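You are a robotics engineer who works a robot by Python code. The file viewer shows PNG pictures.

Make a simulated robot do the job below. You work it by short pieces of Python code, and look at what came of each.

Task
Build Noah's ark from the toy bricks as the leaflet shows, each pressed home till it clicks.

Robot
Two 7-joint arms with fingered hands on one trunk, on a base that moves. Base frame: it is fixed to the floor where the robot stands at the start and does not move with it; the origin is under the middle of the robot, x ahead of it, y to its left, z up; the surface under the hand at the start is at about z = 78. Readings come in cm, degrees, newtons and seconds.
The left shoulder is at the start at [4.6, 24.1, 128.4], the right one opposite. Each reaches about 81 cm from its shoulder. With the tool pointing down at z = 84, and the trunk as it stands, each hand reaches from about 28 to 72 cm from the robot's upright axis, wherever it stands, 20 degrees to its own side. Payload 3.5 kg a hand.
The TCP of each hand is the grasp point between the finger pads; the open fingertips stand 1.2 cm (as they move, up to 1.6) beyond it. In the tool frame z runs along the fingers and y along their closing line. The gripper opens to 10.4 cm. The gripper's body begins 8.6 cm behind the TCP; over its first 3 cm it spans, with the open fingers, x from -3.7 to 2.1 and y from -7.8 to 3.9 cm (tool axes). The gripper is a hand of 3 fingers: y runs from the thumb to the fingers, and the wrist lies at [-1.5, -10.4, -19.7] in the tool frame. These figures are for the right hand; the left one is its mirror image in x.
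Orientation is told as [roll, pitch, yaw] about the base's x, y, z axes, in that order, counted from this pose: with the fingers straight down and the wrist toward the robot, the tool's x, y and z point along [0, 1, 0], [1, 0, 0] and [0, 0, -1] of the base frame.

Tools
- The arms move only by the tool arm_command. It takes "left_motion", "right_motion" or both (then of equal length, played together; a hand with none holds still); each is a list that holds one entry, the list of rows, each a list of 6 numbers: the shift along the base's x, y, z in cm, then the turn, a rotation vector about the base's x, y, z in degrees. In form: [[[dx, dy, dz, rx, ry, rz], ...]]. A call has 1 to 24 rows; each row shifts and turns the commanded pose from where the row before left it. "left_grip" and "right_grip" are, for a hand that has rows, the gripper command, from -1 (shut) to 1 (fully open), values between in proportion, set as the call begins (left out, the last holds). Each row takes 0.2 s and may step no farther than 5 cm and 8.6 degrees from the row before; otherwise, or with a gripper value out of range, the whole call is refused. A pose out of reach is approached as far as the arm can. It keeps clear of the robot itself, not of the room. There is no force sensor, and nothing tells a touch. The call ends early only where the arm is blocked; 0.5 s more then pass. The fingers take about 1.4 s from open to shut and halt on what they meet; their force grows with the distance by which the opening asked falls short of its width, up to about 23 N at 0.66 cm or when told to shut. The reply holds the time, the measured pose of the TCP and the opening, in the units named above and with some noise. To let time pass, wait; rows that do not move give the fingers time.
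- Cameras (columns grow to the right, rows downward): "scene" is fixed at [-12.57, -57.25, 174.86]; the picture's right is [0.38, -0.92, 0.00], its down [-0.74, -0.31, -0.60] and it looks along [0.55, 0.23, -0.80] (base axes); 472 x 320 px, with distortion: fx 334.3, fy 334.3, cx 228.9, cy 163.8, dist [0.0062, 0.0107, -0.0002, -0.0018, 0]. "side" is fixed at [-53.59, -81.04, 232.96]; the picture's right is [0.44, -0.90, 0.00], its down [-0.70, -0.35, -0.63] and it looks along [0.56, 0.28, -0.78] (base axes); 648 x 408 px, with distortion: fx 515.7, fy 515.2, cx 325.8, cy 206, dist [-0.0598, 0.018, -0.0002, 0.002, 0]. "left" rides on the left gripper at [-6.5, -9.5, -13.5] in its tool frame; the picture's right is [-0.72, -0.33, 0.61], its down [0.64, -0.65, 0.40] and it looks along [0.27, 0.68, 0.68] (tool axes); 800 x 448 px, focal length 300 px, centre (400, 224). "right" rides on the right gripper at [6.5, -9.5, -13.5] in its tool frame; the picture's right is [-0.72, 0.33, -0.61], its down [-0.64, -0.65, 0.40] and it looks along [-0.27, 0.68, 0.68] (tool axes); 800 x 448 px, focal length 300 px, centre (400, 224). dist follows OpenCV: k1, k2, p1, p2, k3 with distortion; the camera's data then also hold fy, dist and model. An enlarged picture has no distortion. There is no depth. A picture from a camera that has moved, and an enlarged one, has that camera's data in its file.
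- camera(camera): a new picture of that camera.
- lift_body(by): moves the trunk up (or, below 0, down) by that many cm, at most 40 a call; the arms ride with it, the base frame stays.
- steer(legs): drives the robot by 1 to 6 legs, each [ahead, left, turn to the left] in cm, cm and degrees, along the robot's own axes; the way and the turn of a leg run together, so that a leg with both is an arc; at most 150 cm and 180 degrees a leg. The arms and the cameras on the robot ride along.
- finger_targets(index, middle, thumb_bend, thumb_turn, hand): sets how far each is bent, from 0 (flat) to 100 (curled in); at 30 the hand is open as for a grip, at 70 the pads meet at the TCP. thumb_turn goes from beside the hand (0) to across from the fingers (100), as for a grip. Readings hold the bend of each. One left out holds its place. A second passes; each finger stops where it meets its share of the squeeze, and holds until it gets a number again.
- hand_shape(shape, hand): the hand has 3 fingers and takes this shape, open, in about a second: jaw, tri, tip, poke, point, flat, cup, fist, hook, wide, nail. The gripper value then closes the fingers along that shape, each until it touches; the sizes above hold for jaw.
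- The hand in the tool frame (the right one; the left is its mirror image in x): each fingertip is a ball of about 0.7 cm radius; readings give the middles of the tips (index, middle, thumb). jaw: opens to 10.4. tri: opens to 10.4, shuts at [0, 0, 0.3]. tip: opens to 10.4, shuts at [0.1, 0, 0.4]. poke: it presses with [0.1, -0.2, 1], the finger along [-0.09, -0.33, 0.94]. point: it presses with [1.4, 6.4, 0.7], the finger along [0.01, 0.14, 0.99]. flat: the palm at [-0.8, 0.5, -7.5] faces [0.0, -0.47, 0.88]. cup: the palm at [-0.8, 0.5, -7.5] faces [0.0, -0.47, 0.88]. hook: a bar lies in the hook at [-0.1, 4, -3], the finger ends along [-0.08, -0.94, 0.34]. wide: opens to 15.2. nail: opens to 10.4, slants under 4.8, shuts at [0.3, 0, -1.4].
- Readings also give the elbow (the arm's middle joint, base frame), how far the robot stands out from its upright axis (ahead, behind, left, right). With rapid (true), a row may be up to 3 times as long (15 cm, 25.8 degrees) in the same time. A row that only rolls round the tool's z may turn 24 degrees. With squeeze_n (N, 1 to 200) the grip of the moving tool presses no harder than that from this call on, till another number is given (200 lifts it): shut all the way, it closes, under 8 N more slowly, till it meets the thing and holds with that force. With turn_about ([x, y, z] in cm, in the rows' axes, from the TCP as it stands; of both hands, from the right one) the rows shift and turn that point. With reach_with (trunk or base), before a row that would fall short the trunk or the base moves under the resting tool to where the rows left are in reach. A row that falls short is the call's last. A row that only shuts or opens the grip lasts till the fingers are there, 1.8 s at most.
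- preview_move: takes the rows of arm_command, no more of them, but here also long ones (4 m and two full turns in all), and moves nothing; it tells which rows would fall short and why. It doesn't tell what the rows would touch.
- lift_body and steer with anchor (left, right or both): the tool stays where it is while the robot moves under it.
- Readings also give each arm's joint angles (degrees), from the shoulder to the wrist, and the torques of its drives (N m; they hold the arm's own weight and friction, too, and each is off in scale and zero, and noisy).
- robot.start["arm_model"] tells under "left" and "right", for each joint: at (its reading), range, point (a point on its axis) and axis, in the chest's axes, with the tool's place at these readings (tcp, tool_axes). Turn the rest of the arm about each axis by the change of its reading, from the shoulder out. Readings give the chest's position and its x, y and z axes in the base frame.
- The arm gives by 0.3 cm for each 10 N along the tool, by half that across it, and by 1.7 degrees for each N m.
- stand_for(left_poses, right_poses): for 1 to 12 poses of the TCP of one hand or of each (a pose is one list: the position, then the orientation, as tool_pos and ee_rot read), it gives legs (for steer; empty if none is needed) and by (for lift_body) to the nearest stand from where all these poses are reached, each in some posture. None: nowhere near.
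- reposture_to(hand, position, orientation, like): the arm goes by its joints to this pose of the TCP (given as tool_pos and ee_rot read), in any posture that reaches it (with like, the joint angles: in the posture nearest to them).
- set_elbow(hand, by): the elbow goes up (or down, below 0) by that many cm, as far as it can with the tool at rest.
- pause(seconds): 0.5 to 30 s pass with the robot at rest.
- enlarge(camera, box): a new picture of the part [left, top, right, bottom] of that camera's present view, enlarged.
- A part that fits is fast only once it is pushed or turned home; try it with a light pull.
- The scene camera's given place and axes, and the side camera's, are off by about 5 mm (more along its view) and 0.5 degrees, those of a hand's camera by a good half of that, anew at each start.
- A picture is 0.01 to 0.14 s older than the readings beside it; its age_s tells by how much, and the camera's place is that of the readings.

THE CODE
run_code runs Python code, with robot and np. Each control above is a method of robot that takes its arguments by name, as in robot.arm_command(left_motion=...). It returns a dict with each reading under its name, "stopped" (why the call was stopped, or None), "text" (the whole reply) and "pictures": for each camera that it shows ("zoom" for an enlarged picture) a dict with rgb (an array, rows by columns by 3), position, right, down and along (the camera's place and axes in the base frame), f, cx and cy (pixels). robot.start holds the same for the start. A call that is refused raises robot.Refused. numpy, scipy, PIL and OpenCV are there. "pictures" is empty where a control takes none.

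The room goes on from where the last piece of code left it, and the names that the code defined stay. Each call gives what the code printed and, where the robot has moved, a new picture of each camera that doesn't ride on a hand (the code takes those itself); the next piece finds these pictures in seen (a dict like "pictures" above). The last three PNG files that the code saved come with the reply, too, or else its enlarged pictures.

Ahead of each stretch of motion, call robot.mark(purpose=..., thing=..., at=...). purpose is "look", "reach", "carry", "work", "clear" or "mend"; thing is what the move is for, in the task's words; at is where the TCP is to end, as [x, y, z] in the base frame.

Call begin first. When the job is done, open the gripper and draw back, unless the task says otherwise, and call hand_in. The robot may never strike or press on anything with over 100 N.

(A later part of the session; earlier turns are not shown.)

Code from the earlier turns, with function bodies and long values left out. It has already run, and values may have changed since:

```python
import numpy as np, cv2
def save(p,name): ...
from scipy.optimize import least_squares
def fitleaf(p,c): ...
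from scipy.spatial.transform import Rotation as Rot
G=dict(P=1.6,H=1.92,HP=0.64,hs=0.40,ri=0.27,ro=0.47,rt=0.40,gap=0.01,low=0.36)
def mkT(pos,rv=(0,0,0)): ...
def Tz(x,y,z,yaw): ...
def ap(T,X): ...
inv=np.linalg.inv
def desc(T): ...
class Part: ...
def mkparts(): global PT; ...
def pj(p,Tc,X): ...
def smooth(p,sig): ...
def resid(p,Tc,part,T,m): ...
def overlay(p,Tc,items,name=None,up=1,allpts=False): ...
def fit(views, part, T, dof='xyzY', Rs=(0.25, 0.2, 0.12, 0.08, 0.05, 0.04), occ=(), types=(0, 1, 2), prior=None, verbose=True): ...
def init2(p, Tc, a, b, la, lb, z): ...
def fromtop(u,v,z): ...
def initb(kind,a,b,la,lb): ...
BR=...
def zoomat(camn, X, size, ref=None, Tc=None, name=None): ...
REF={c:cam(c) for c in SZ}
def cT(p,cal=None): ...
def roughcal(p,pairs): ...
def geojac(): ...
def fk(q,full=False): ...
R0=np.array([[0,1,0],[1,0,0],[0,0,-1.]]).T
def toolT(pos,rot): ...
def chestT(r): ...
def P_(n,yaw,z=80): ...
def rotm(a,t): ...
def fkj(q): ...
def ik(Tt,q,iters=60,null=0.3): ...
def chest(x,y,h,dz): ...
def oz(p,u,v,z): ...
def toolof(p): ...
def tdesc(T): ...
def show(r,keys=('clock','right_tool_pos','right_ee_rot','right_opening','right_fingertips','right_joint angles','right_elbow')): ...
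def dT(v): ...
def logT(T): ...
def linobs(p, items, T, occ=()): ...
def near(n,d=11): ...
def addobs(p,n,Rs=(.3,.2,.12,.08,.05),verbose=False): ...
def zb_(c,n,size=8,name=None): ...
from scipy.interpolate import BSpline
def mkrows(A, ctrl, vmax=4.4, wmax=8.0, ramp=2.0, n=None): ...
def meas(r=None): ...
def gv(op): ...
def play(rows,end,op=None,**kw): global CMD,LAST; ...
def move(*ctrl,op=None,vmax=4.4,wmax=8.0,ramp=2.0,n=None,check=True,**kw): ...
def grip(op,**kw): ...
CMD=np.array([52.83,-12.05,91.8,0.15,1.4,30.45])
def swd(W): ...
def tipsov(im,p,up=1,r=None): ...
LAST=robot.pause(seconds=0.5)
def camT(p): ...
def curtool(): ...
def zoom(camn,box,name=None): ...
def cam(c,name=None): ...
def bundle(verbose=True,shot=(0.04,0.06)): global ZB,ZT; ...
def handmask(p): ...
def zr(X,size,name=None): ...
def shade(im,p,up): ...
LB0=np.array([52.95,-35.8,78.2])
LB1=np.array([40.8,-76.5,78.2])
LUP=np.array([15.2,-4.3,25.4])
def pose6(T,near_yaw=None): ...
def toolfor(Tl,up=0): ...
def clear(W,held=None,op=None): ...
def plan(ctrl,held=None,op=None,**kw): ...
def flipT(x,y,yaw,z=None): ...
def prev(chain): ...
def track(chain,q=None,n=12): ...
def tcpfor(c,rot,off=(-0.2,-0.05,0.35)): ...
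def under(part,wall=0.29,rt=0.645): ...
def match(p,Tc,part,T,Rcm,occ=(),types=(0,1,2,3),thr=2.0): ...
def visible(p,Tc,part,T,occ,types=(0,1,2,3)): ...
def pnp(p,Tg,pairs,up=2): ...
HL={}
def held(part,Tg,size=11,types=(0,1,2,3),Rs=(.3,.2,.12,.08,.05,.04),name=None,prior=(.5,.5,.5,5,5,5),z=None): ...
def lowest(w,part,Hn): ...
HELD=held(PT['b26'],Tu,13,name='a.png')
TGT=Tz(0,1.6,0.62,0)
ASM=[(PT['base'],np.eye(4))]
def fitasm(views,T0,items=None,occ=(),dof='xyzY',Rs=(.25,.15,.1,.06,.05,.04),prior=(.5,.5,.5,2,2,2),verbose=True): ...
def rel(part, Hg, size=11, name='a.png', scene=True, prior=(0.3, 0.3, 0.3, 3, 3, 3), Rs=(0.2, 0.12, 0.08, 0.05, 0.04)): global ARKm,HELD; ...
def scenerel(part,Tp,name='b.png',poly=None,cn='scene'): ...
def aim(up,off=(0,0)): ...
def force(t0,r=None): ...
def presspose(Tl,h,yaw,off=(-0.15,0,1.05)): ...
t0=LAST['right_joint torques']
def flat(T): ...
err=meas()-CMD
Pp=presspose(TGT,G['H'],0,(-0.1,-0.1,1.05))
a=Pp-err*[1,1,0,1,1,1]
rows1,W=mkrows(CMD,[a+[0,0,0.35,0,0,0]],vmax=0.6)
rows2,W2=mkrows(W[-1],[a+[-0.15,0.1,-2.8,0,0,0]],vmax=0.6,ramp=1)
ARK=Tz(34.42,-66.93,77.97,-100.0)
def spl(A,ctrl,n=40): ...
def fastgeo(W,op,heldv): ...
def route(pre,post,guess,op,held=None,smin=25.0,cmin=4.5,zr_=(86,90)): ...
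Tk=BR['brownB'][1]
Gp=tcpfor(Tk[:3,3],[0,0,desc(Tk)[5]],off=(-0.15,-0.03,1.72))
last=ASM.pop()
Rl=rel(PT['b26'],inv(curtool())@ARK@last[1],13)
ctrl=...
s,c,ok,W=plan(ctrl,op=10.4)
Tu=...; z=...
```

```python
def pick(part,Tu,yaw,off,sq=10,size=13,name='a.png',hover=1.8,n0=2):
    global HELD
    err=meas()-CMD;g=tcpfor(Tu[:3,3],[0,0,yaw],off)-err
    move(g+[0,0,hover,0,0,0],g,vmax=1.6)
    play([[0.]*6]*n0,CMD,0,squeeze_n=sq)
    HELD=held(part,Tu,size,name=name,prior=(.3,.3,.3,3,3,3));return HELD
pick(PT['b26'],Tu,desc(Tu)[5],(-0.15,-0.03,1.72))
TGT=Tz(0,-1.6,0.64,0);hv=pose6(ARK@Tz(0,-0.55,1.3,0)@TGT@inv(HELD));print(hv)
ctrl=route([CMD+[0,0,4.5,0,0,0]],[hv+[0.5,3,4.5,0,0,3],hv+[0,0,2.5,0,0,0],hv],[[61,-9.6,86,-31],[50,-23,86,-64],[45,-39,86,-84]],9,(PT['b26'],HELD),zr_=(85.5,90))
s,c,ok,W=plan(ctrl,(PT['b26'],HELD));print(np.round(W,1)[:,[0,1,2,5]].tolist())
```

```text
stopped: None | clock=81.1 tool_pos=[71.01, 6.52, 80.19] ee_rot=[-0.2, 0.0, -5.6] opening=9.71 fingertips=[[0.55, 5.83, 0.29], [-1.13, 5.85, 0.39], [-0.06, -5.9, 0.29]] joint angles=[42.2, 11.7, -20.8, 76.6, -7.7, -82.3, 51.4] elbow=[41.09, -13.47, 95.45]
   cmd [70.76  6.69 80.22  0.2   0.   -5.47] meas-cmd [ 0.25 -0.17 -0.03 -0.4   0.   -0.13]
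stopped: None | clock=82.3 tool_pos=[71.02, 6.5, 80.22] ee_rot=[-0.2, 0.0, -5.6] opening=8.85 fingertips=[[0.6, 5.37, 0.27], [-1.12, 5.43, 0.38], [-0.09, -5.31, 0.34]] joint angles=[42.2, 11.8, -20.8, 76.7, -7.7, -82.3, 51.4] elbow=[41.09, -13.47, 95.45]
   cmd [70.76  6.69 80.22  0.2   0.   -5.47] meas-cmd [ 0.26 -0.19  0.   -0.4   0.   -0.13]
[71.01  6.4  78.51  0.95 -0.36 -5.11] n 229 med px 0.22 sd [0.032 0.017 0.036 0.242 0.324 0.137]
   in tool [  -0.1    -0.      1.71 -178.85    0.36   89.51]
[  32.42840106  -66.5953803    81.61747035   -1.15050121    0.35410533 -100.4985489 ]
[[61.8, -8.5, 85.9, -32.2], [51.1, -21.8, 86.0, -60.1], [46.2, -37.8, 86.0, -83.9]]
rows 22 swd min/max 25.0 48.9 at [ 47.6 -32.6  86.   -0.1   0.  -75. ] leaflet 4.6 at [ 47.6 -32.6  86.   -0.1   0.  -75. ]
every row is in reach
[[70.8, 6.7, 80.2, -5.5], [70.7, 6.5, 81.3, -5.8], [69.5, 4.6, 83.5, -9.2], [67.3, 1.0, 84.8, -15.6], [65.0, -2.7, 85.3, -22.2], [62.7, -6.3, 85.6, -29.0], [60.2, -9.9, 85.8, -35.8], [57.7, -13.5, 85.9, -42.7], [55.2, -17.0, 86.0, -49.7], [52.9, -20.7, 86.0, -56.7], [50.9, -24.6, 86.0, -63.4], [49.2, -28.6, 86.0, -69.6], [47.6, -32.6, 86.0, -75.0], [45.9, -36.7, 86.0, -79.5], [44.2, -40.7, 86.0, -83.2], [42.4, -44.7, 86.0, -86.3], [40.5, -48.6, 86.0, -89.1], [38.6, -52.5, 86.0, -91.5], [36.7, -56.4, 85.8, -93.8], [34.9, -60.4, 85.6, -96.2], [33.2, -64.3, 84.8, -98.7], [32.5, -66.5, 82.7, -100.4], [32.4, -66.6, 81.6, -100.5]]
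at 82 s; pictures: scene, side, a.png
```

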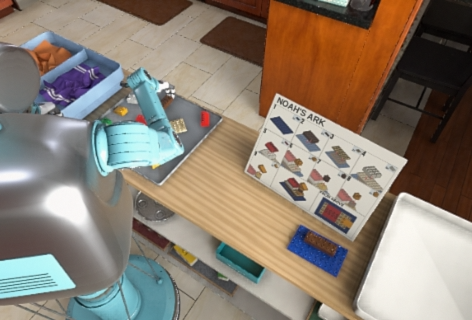

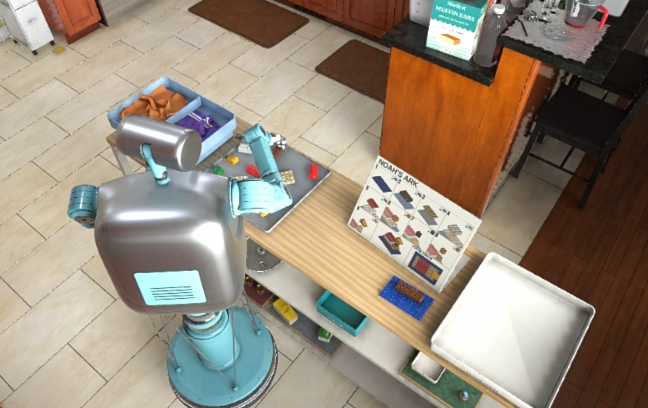

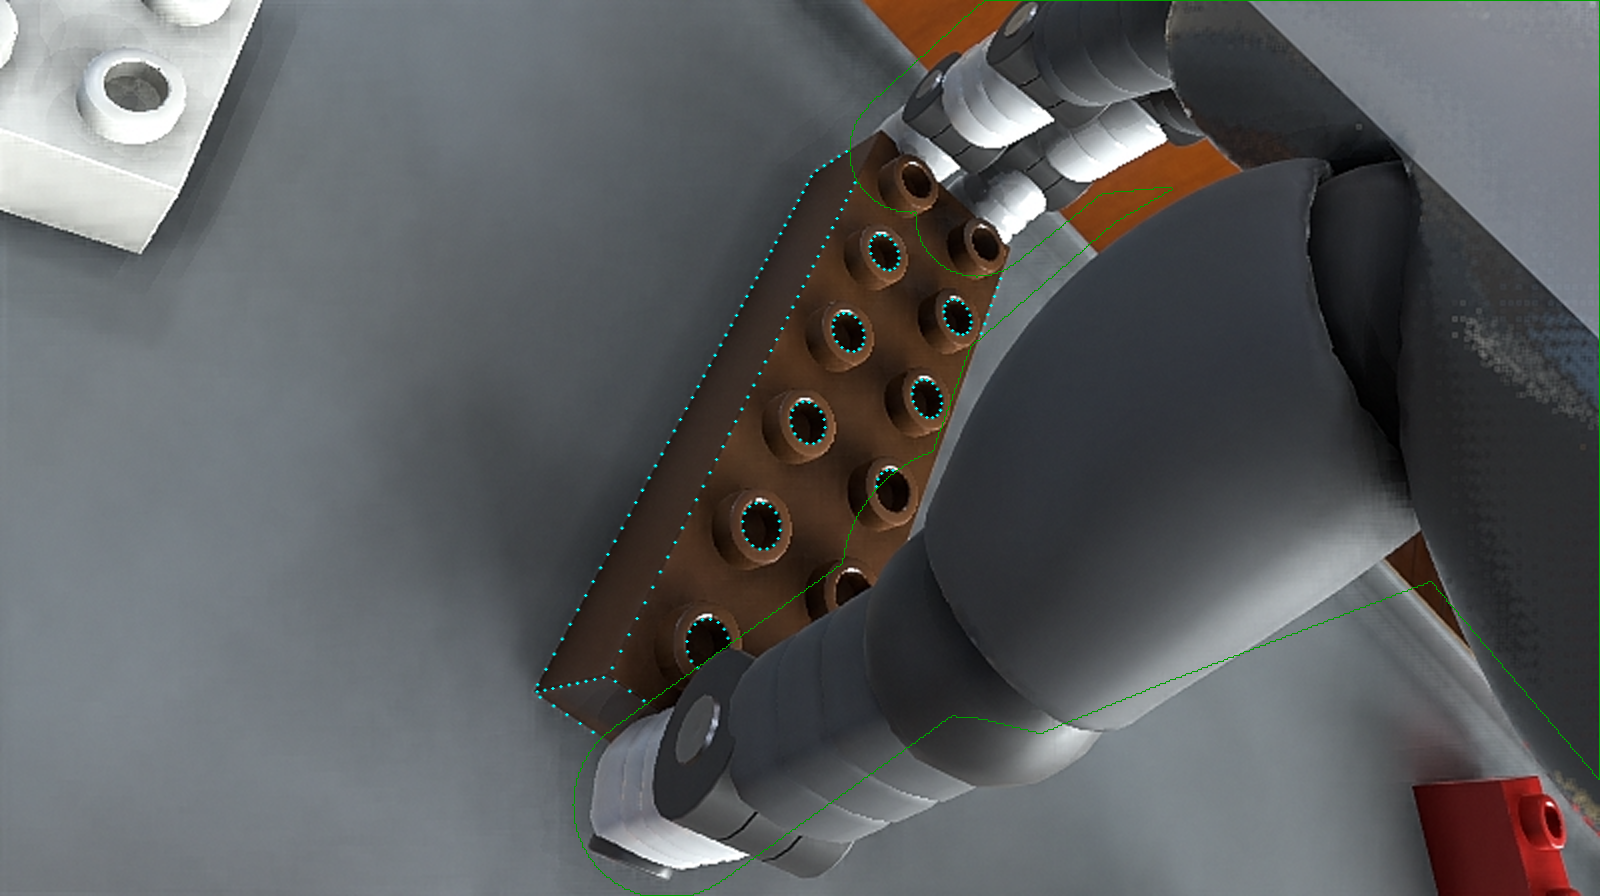

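```python
robot.mark(purpose='carry',thing='second brown 2x6 brick',at=[float(x) for x in toolfor(TGT)[:3]])
move(*ctrl,n=24,ramp=3)
if LAST['right_opening']>8:
    Rl=rel(PT['b26'],HELD,13,Rs=(.3,.2,.12,.08,.05,.04));scenerel(PT['b26'],ARK@Rl)
```

```text
stopped: None | clock=87.5 tool_pos=[32.58, -66.64, 81.51] ee_rot=[-1.2, 0.3, -100.7] opening=8.79 fingertips=[[0.56, 5.1, 0.24], [-1.1, 5.3, 0.39], [-0.09, -5.31, 0.34]] joint angles=[-11.6, 17.2, 95.9, 97.5, -5.2, -87.8, 38.3] elbow=[19.86, -33.5, 91.9]
   cmd [  32.43  -66.6    81.62   -1.15    0.35 -100.5 ] meas-cmd [ 0.15 -0.04 -0.11 -0.05 -0.05 -0.2 ]
[  32.68  -66.53   79.91    2.97    0.04 -100.41] n 225 med px 0.4 sd [0.021 0.025 0.033 0.343 0.294 0.171]
   ark [  34.33  -67.01   77.9    -0.19   -0.01 -100.07] n 1716 med 0.31 sd [0.003 0.004 0.008 0.056 0.083 0.026]
   held [   0.11   -0.12    1.6  -175.84    0.26   89.72] 
   REL [-0.19 -1.71  2.01  3.15  0.05 -0.34] target [ 0.   -1.6   0.64  0.    0.    0.  ]
   ark [ 34.3  -67.    77.97   0.     0.   -99.98] n 689 med 0.34 sd [0.005 0.005 0.049]
[  32.52  -66.56   79.98    3.15    0.05 -100.2 ] n 367 med px 0.55 sd [0.009 0.008 0.168]
   scene REL [-0.12 -1.82  2.01  3.15  0.05 -0.22]
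at 88 s; pictures: scene, side, a.png, b.png
```

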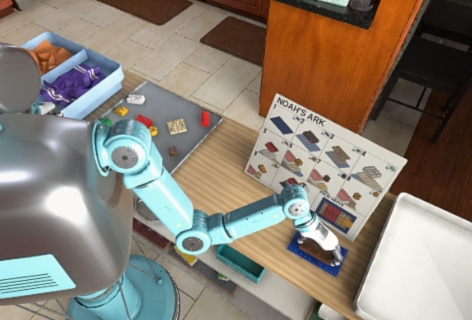

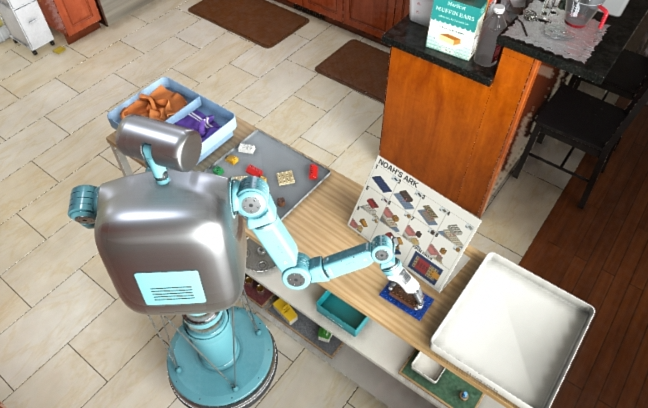

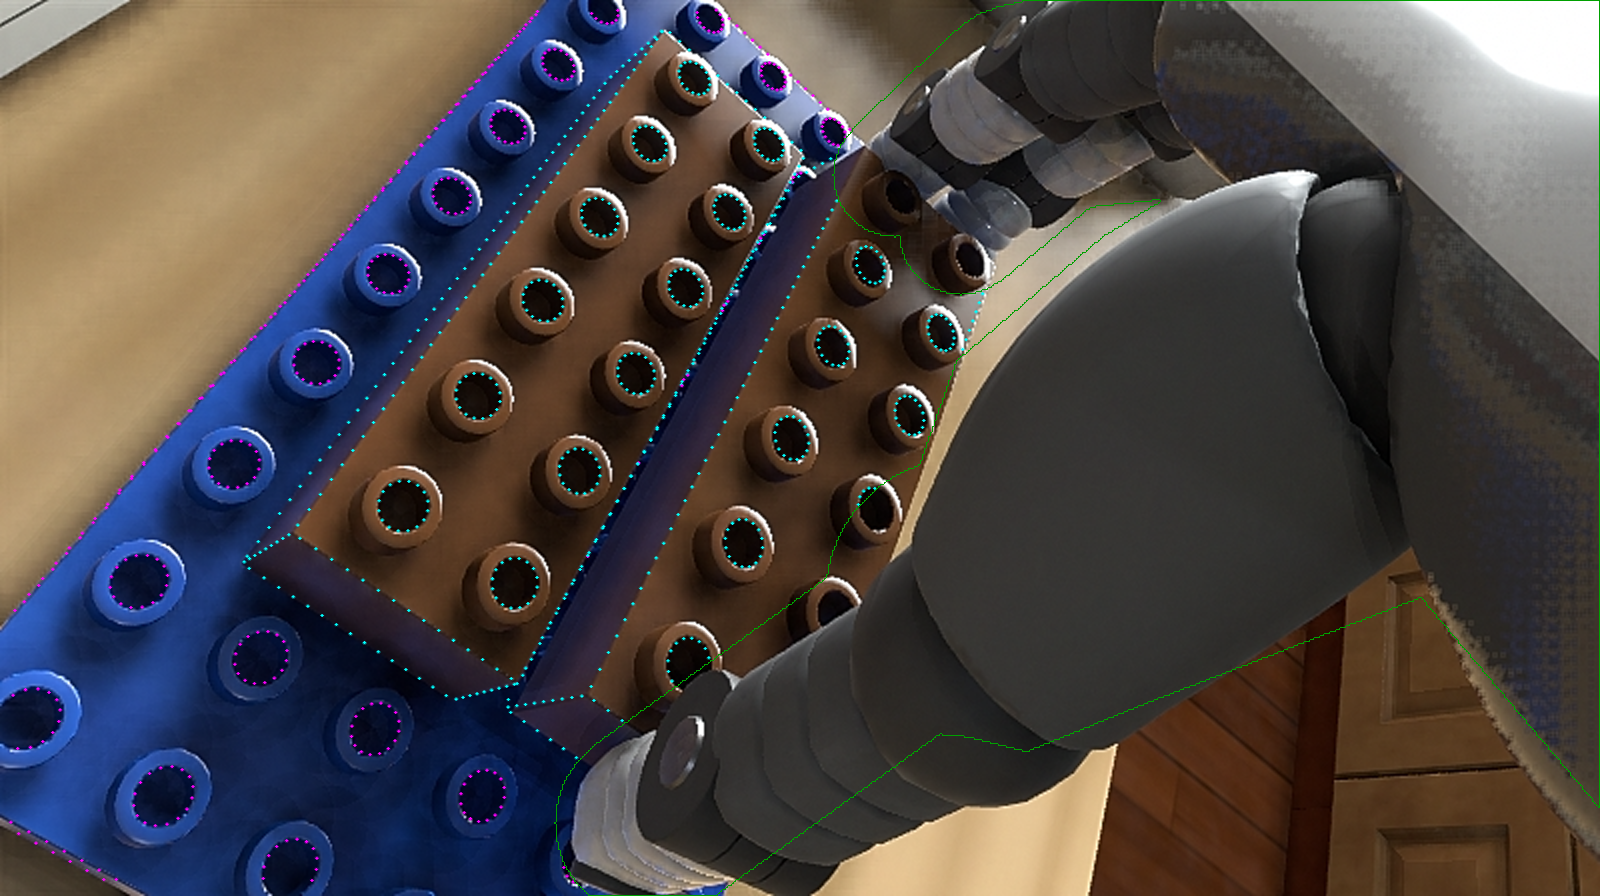

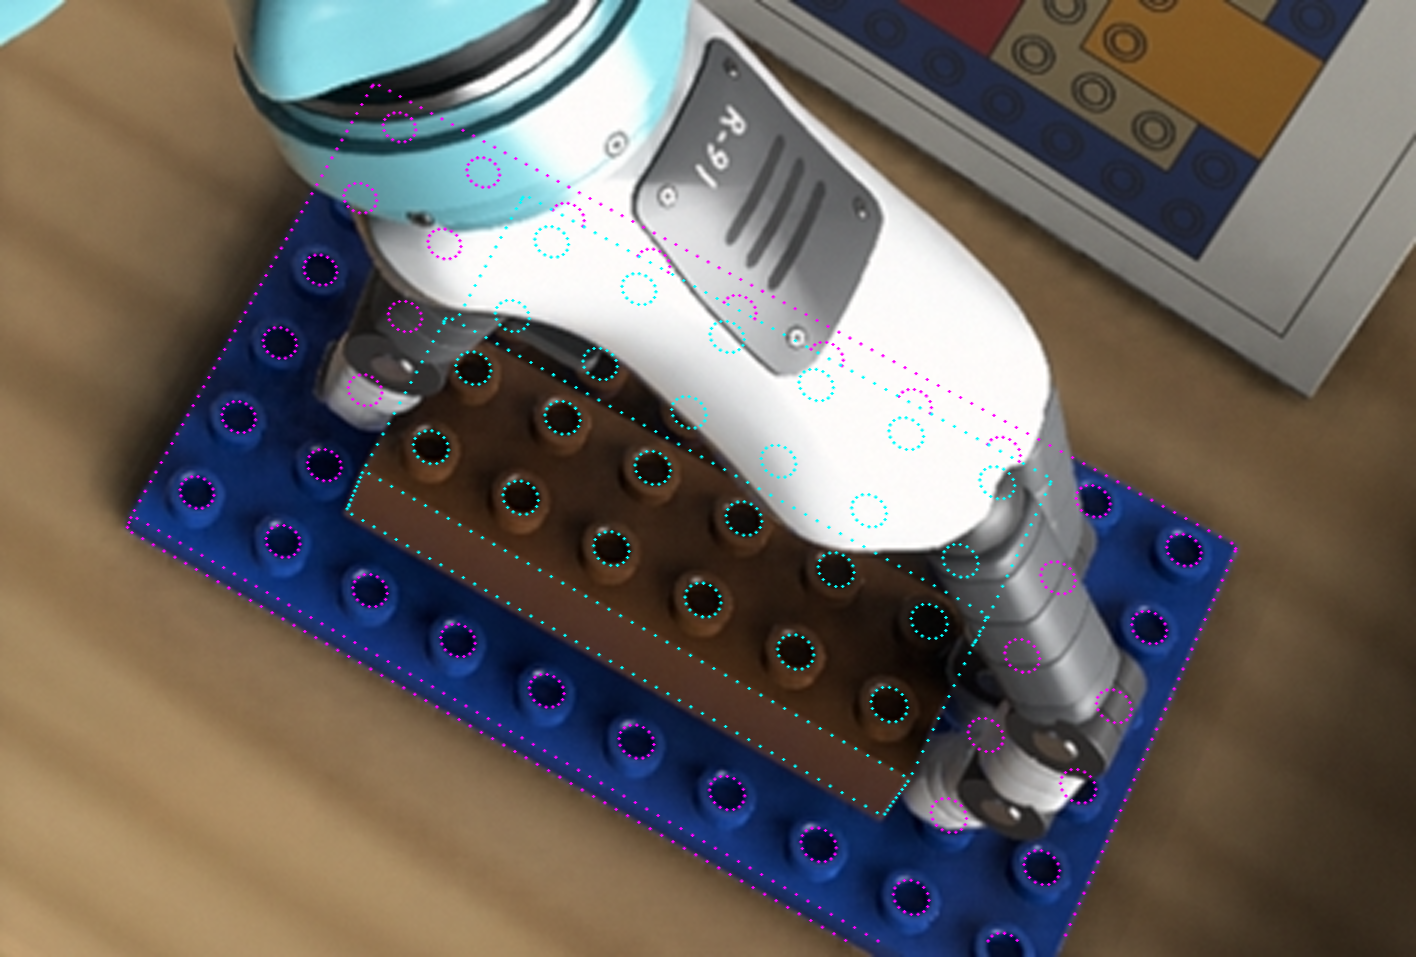

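```python
def rel(part,Hg,size=11,name='a.png',prior=(.3,.3,.3,2,2,2),Rs=(.2,.12,.08),occ=True):
    global ARKm,HELD
    cam('right');Tt=curtool();Tg=Tt@Hg;z=zr(ap(Tg,[0,0,1]),size);z2_=zr(ap(ARK,[0,0,1.5])*.5+Tg[:3,3]*.5,20)
    oc=[(q,ARK@Tl) for q,Tl in ASM]
    Tp=fit([(z,cT(z))],part,Tg,dof='xyzY',prior=prior,Rs=Rs,types=(0,),occ=oc,verbose=False)
    Tp=fit([(z,cT(z))],part,Tp,dof='xyzRPY',prior=prior,Rs=(.08,.06,.05),types=(0,1),occ=oc,verbose=False)
    Tp=fit([(z,cT(z))],part,Tp,dof='xyzRPY',prior=prior,Rs=(.05,.04,.04),occ=oc)
    Ta=fitasm([(z,cT(z)),(z2_,cT(z2_))],ARK,occ=[(part,Tp)],dof='xyzRPY',prior=(.5,.5,.5,.15,.15,2))
    HELD=inv(Tt)@Tp;ARKm=Ta;Rl=inv(Ta)@Tp;print('   held',desc(HELD),'\n   REL',desc(Rl),'target',desc(TGT))
    im=shade(overlay(z,cT(z),[(part,Tp)]+[(q,Ta@Tl) for q,Tl in ASM],None,2),z,2);save(im,name);HL.update(z=z,z2=z2_,Tp=Tp)
    return Rl
def H_(d): 
    T=np.eye(4);T[:3,:3]=Rot.from_euler('xyz',d[3:],degrees=True).as_matrix();T[:3,3]=d[:3];return T
ARK=Tz(34.32,-67.0,77.93,-100.0)
Rl=rel(PT['b26'],H_([-0.1,-0.03,1.68,-178.85,0.3,89.5]),13);scenerel(PT['b26'],ARK@Rl)
```

```text
[  32.51  -66.53   79.85   -0.31    0.44 -100.54] n 228 med px 0.29 sd [0.02  0.028 0.039 0.34  0.223 0.141]
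   ark [  34.33  -67.01   77.89   -0.16   -0.01 -100.06] n 1757 med 0.3 sd [0.003 0.004 0.008 0.056 0.082 0.026]
   held [  -0.06   -0.09    1.66 -179.11   -0.14   89.84] 
   REL [-0.16 -1.88  1.95 -0.14  0.45 -0.48] target [ 0.   -1.6   0.64  0.    0.    0.  ]
   ark [ 34.32 -67.    77.93   0.     0.   -99.99] n 686 med 0.32 sd [0.005 0.005 0.048]
[  32.44  -66.53   79.88   -0.14    0.45 -100.17] n 379 med px 0.29 sd [0.006 0.007 0.117]
   scene REL [-0.14 -1.93  1.95 -0.14  0.45 -0.18]
at 88 s; pictures: a.png, b.png
```

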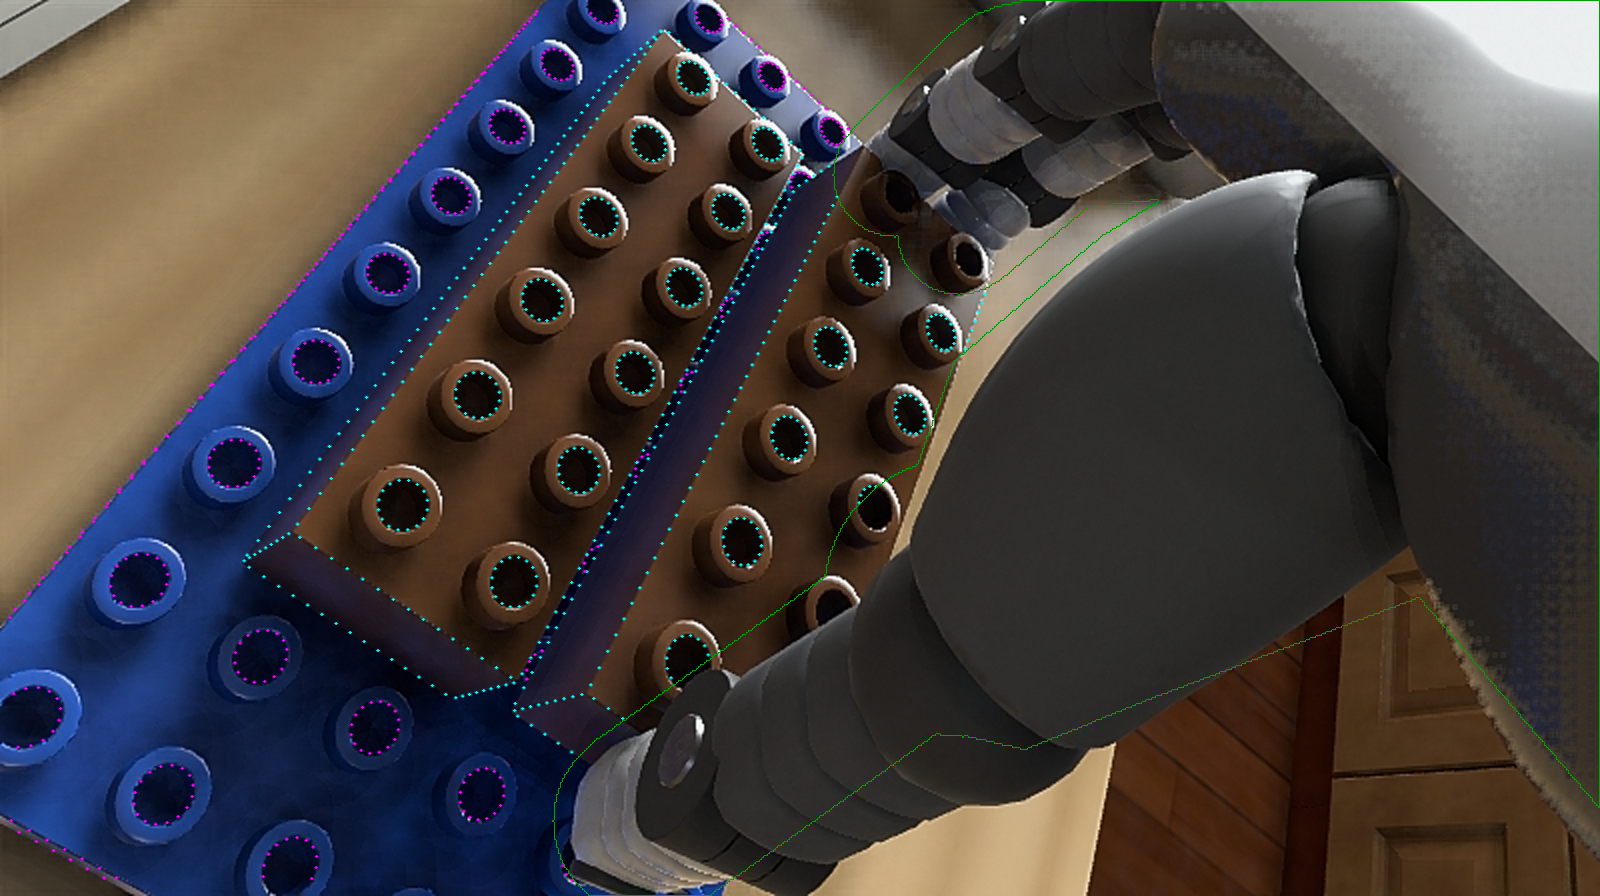

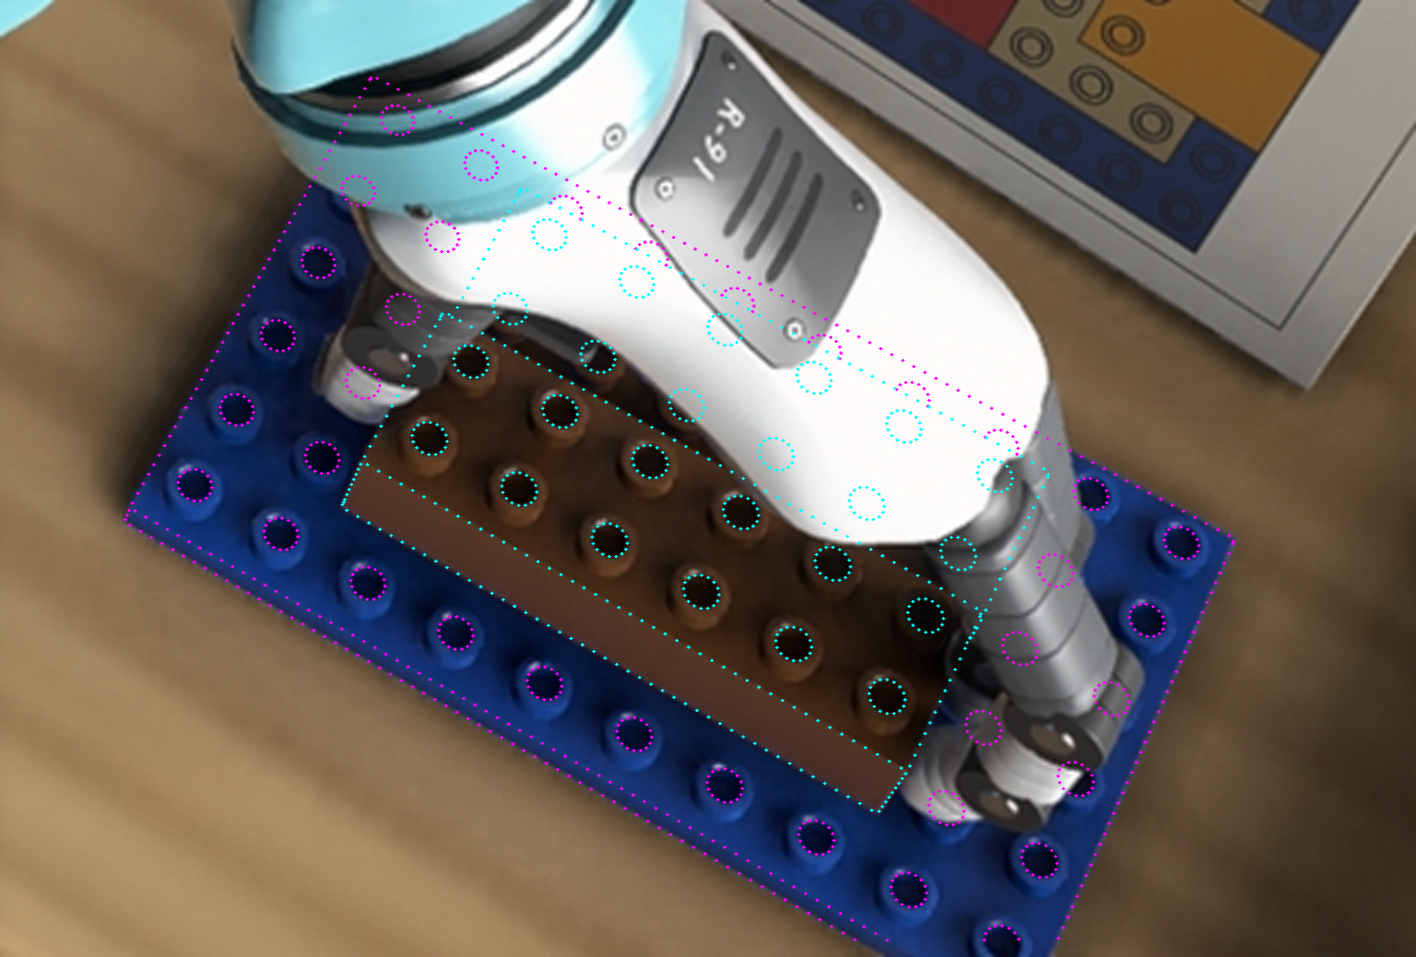

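```python
a=aim(0.5,(0,-0.01));a[5]-=0.12;move(a,vmax=0.6)
Rl=rel(PT['b26'],HELD,13);scenerel(PT['b26'],ARK@Rl);t0=LAST['right_joint torques']
```

```text
stopped: None | clock=88.6 tool_pos=[32.76, -66.83, 80.84] ee_rot=[-0.8, -0.2, -100.2] opening=8.79 fingertips=[[0.56, 5.1, 0.24], [-1.1, 5.3, 0.39], [-0.09, -5.31, 0.34]] joint angles=[-11.3, 16.7, 95.5, 96.4, -5.4, -85.6, 38.5] elbow=[19.99, -33.36, 92.13]
   cmd [  32.66  -66.79   80.81   -1.01   -0.1  -100.14] meas-cmd [ 0.1  -0.04  0.03  0.21 -0.1  -0.06]
[  32.65  -66.73   79.18   -0.78   -0.11 -100.04] n 177 med px 0.33 sd [0.039 0.027 0.038 0.41  0.646 0.179]
   ark [  34.32  -67.01   78.01   -0.06   -0.07 -100.12] n 1651 med 0.32 sd [0.003 0.004 0.008 0.057 0.087 0.027]
   held [  -0.1    -0.08    1.67 -179.98   -0.09   89.84] 
   REL [ 0.02 -1.69  1.17 -0.72 -0.04  0.08] target [ 0.   -1.6   0.64  0.    0.    0.  ]
   ark [ 34.32 -67.    77.93   0.     0.   -99.99] n 705 med 0.34 sd [0.005 0.006 0.048]
[ 32.61 -66.76  79.1   -0.72  -0.04 -99.65] n 380 med px 0.27 sd [0.006 0.007 0.12 ]
   scene REL [ 0.06 -1.72  1.17 -0.72 -0.04  0.33]
at 89 s; pictures: scene, side, a.png, b.png
```

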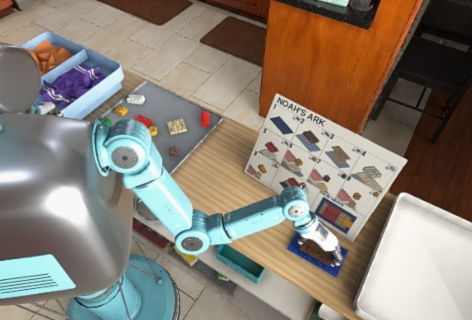

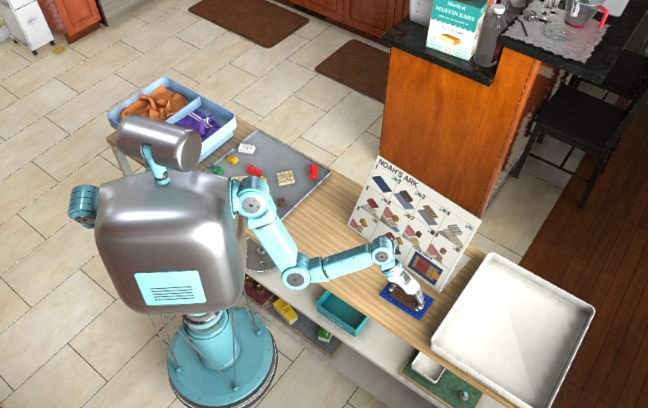

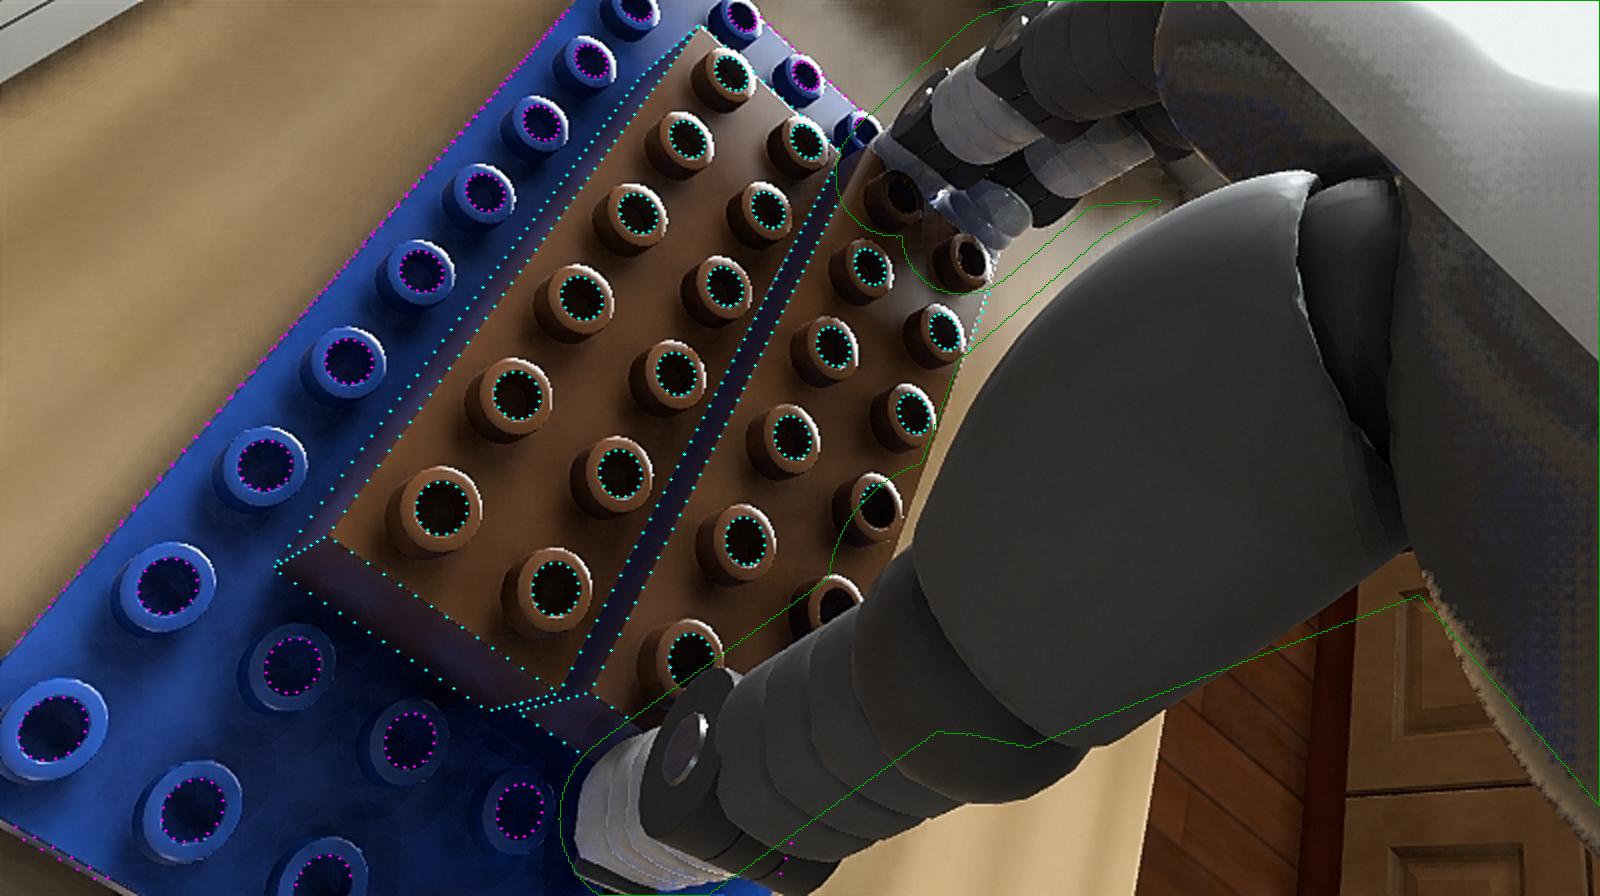

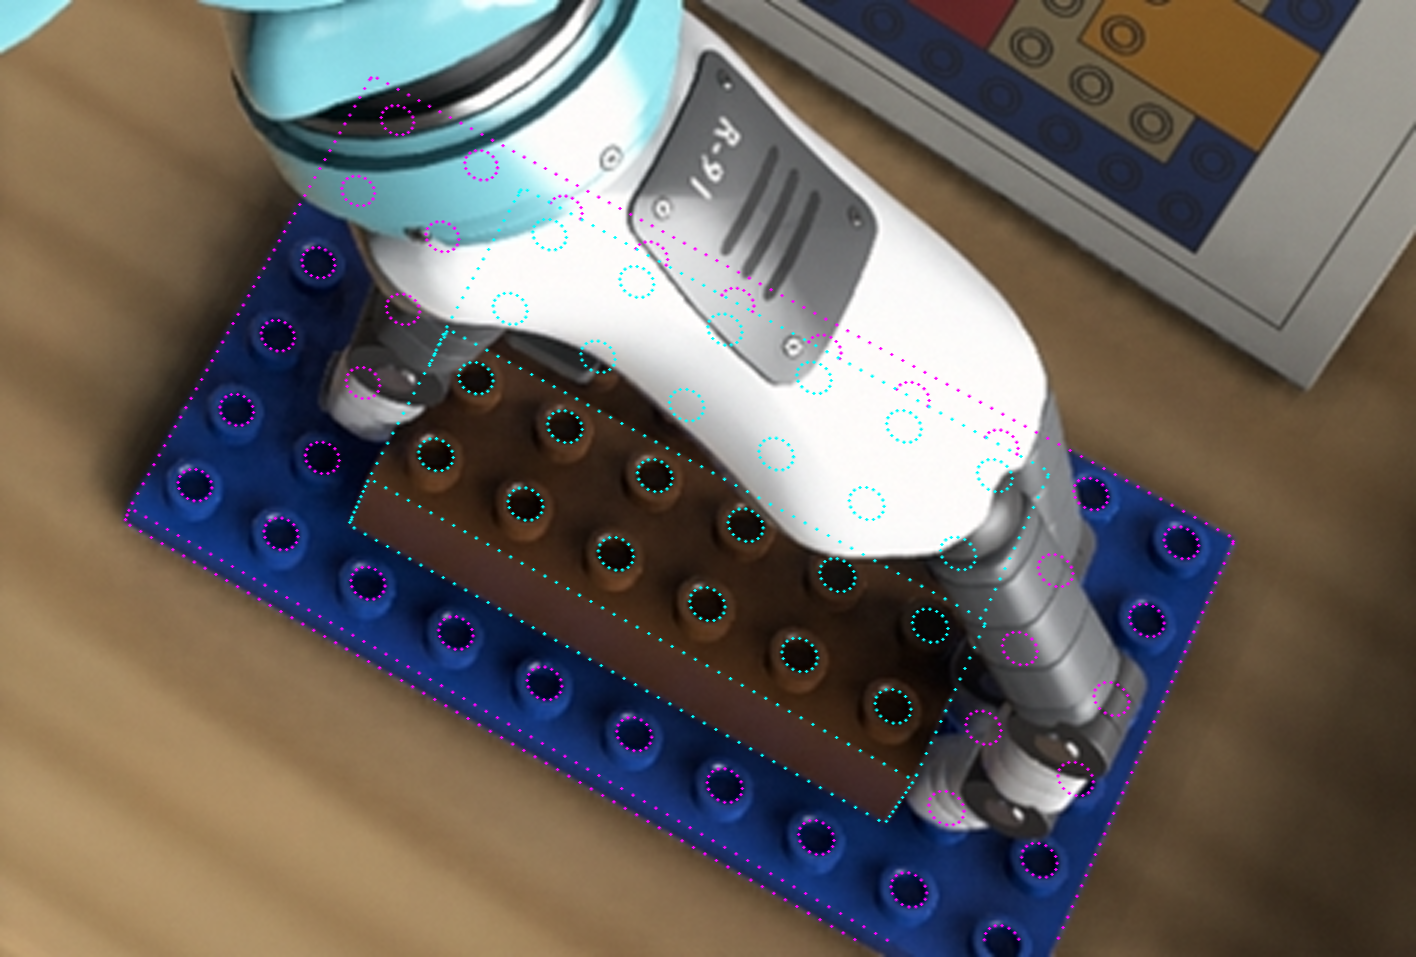

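```python
robot.mark(purpose='work',thing='second brown 2x6 brick',at=[float(x) for x in toolfor(TGT)[:3]])
def pushin(a,depth,comp=(-0.06,0.04),v=0.45,**kw):
    r1,W=mkrows(CMD,[a],vmax=0.4,ramp=1);r2,W2=mkrows(W[-1],[a+[comp[0]*depth,comp[1]*depth,-depth,0,0,0]],vmax=v,ramp=1)
    play(r1+r2,W2[-1],**kw);print('   force',force(t0))
a=aim(0.42,(-0.01,0));a[3:]=CMD[3:]+[0.3,0,-0.15];A0=a.copy()
pushin(a,1.05)
Rl=rel(PT['b26'],HELD,13);scenerel(PT['b26'],ARK@Rl)
```

```text
stopped: None | clock=90.1 tool_pos=[32.95, -66.77, 80.54] ee_rot=[-0.5, -0.6, -100.1] opening=8.74 fingertips=[[0.56, 5.1, 0.24], [-1.1, 5.3, 0.39], [-0.08, -5.43, 0.19]] joint angles=[-11.0, 16.4, 95.3, 95.8, -5.7, -84.2, 38.8] elbow=[20.03, -33.19, 91.65]
   cmd [  32.68  -66.73   79.65   -0.71   -0.1  -100.29] meas-cmd [ 0.27 -0.04  0.89  0.21 -0.5   0.19]
   force (array([ -0.6,  -1.8, -13.6]), -12.7)
[ 32.92 -66.64  79.12   0.96  -0.   -99.91] n 168 med px 0.29 sd [0.041 0.031 0.041 0.397 0.603 0.178]
   ark [ 34.42 -66.93  78.12  -0.04  -0.06 -99.88] n 1622 med 0.32 sd [0.003 0.004 0.008 0.056 0.085 0.027]
   held [  -0.04   -0.14    1.42 -178.53   -0.59   89.81] 
   REL [-0.03 -1.52  0.99  1.01  0.06 -0.03] target [ 0.   -1.6   0.64  0.    0.    0.  ]
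   ark [ 34.29 -67.    77.93   0.     0.   -99.79] n 682 med 0.34 sd [0.005 0.005 0.048]
[ 32.75 -66.73  78.92   1.01   0.06 -99.65] n 375 med px 0.51 sd [0.008 0.008 0.168]
   scene REL [-0.   -1.56  0.99  1.01  0.06  0.14]
at 90 s; pictures: scene, side, a.png, b.png
```

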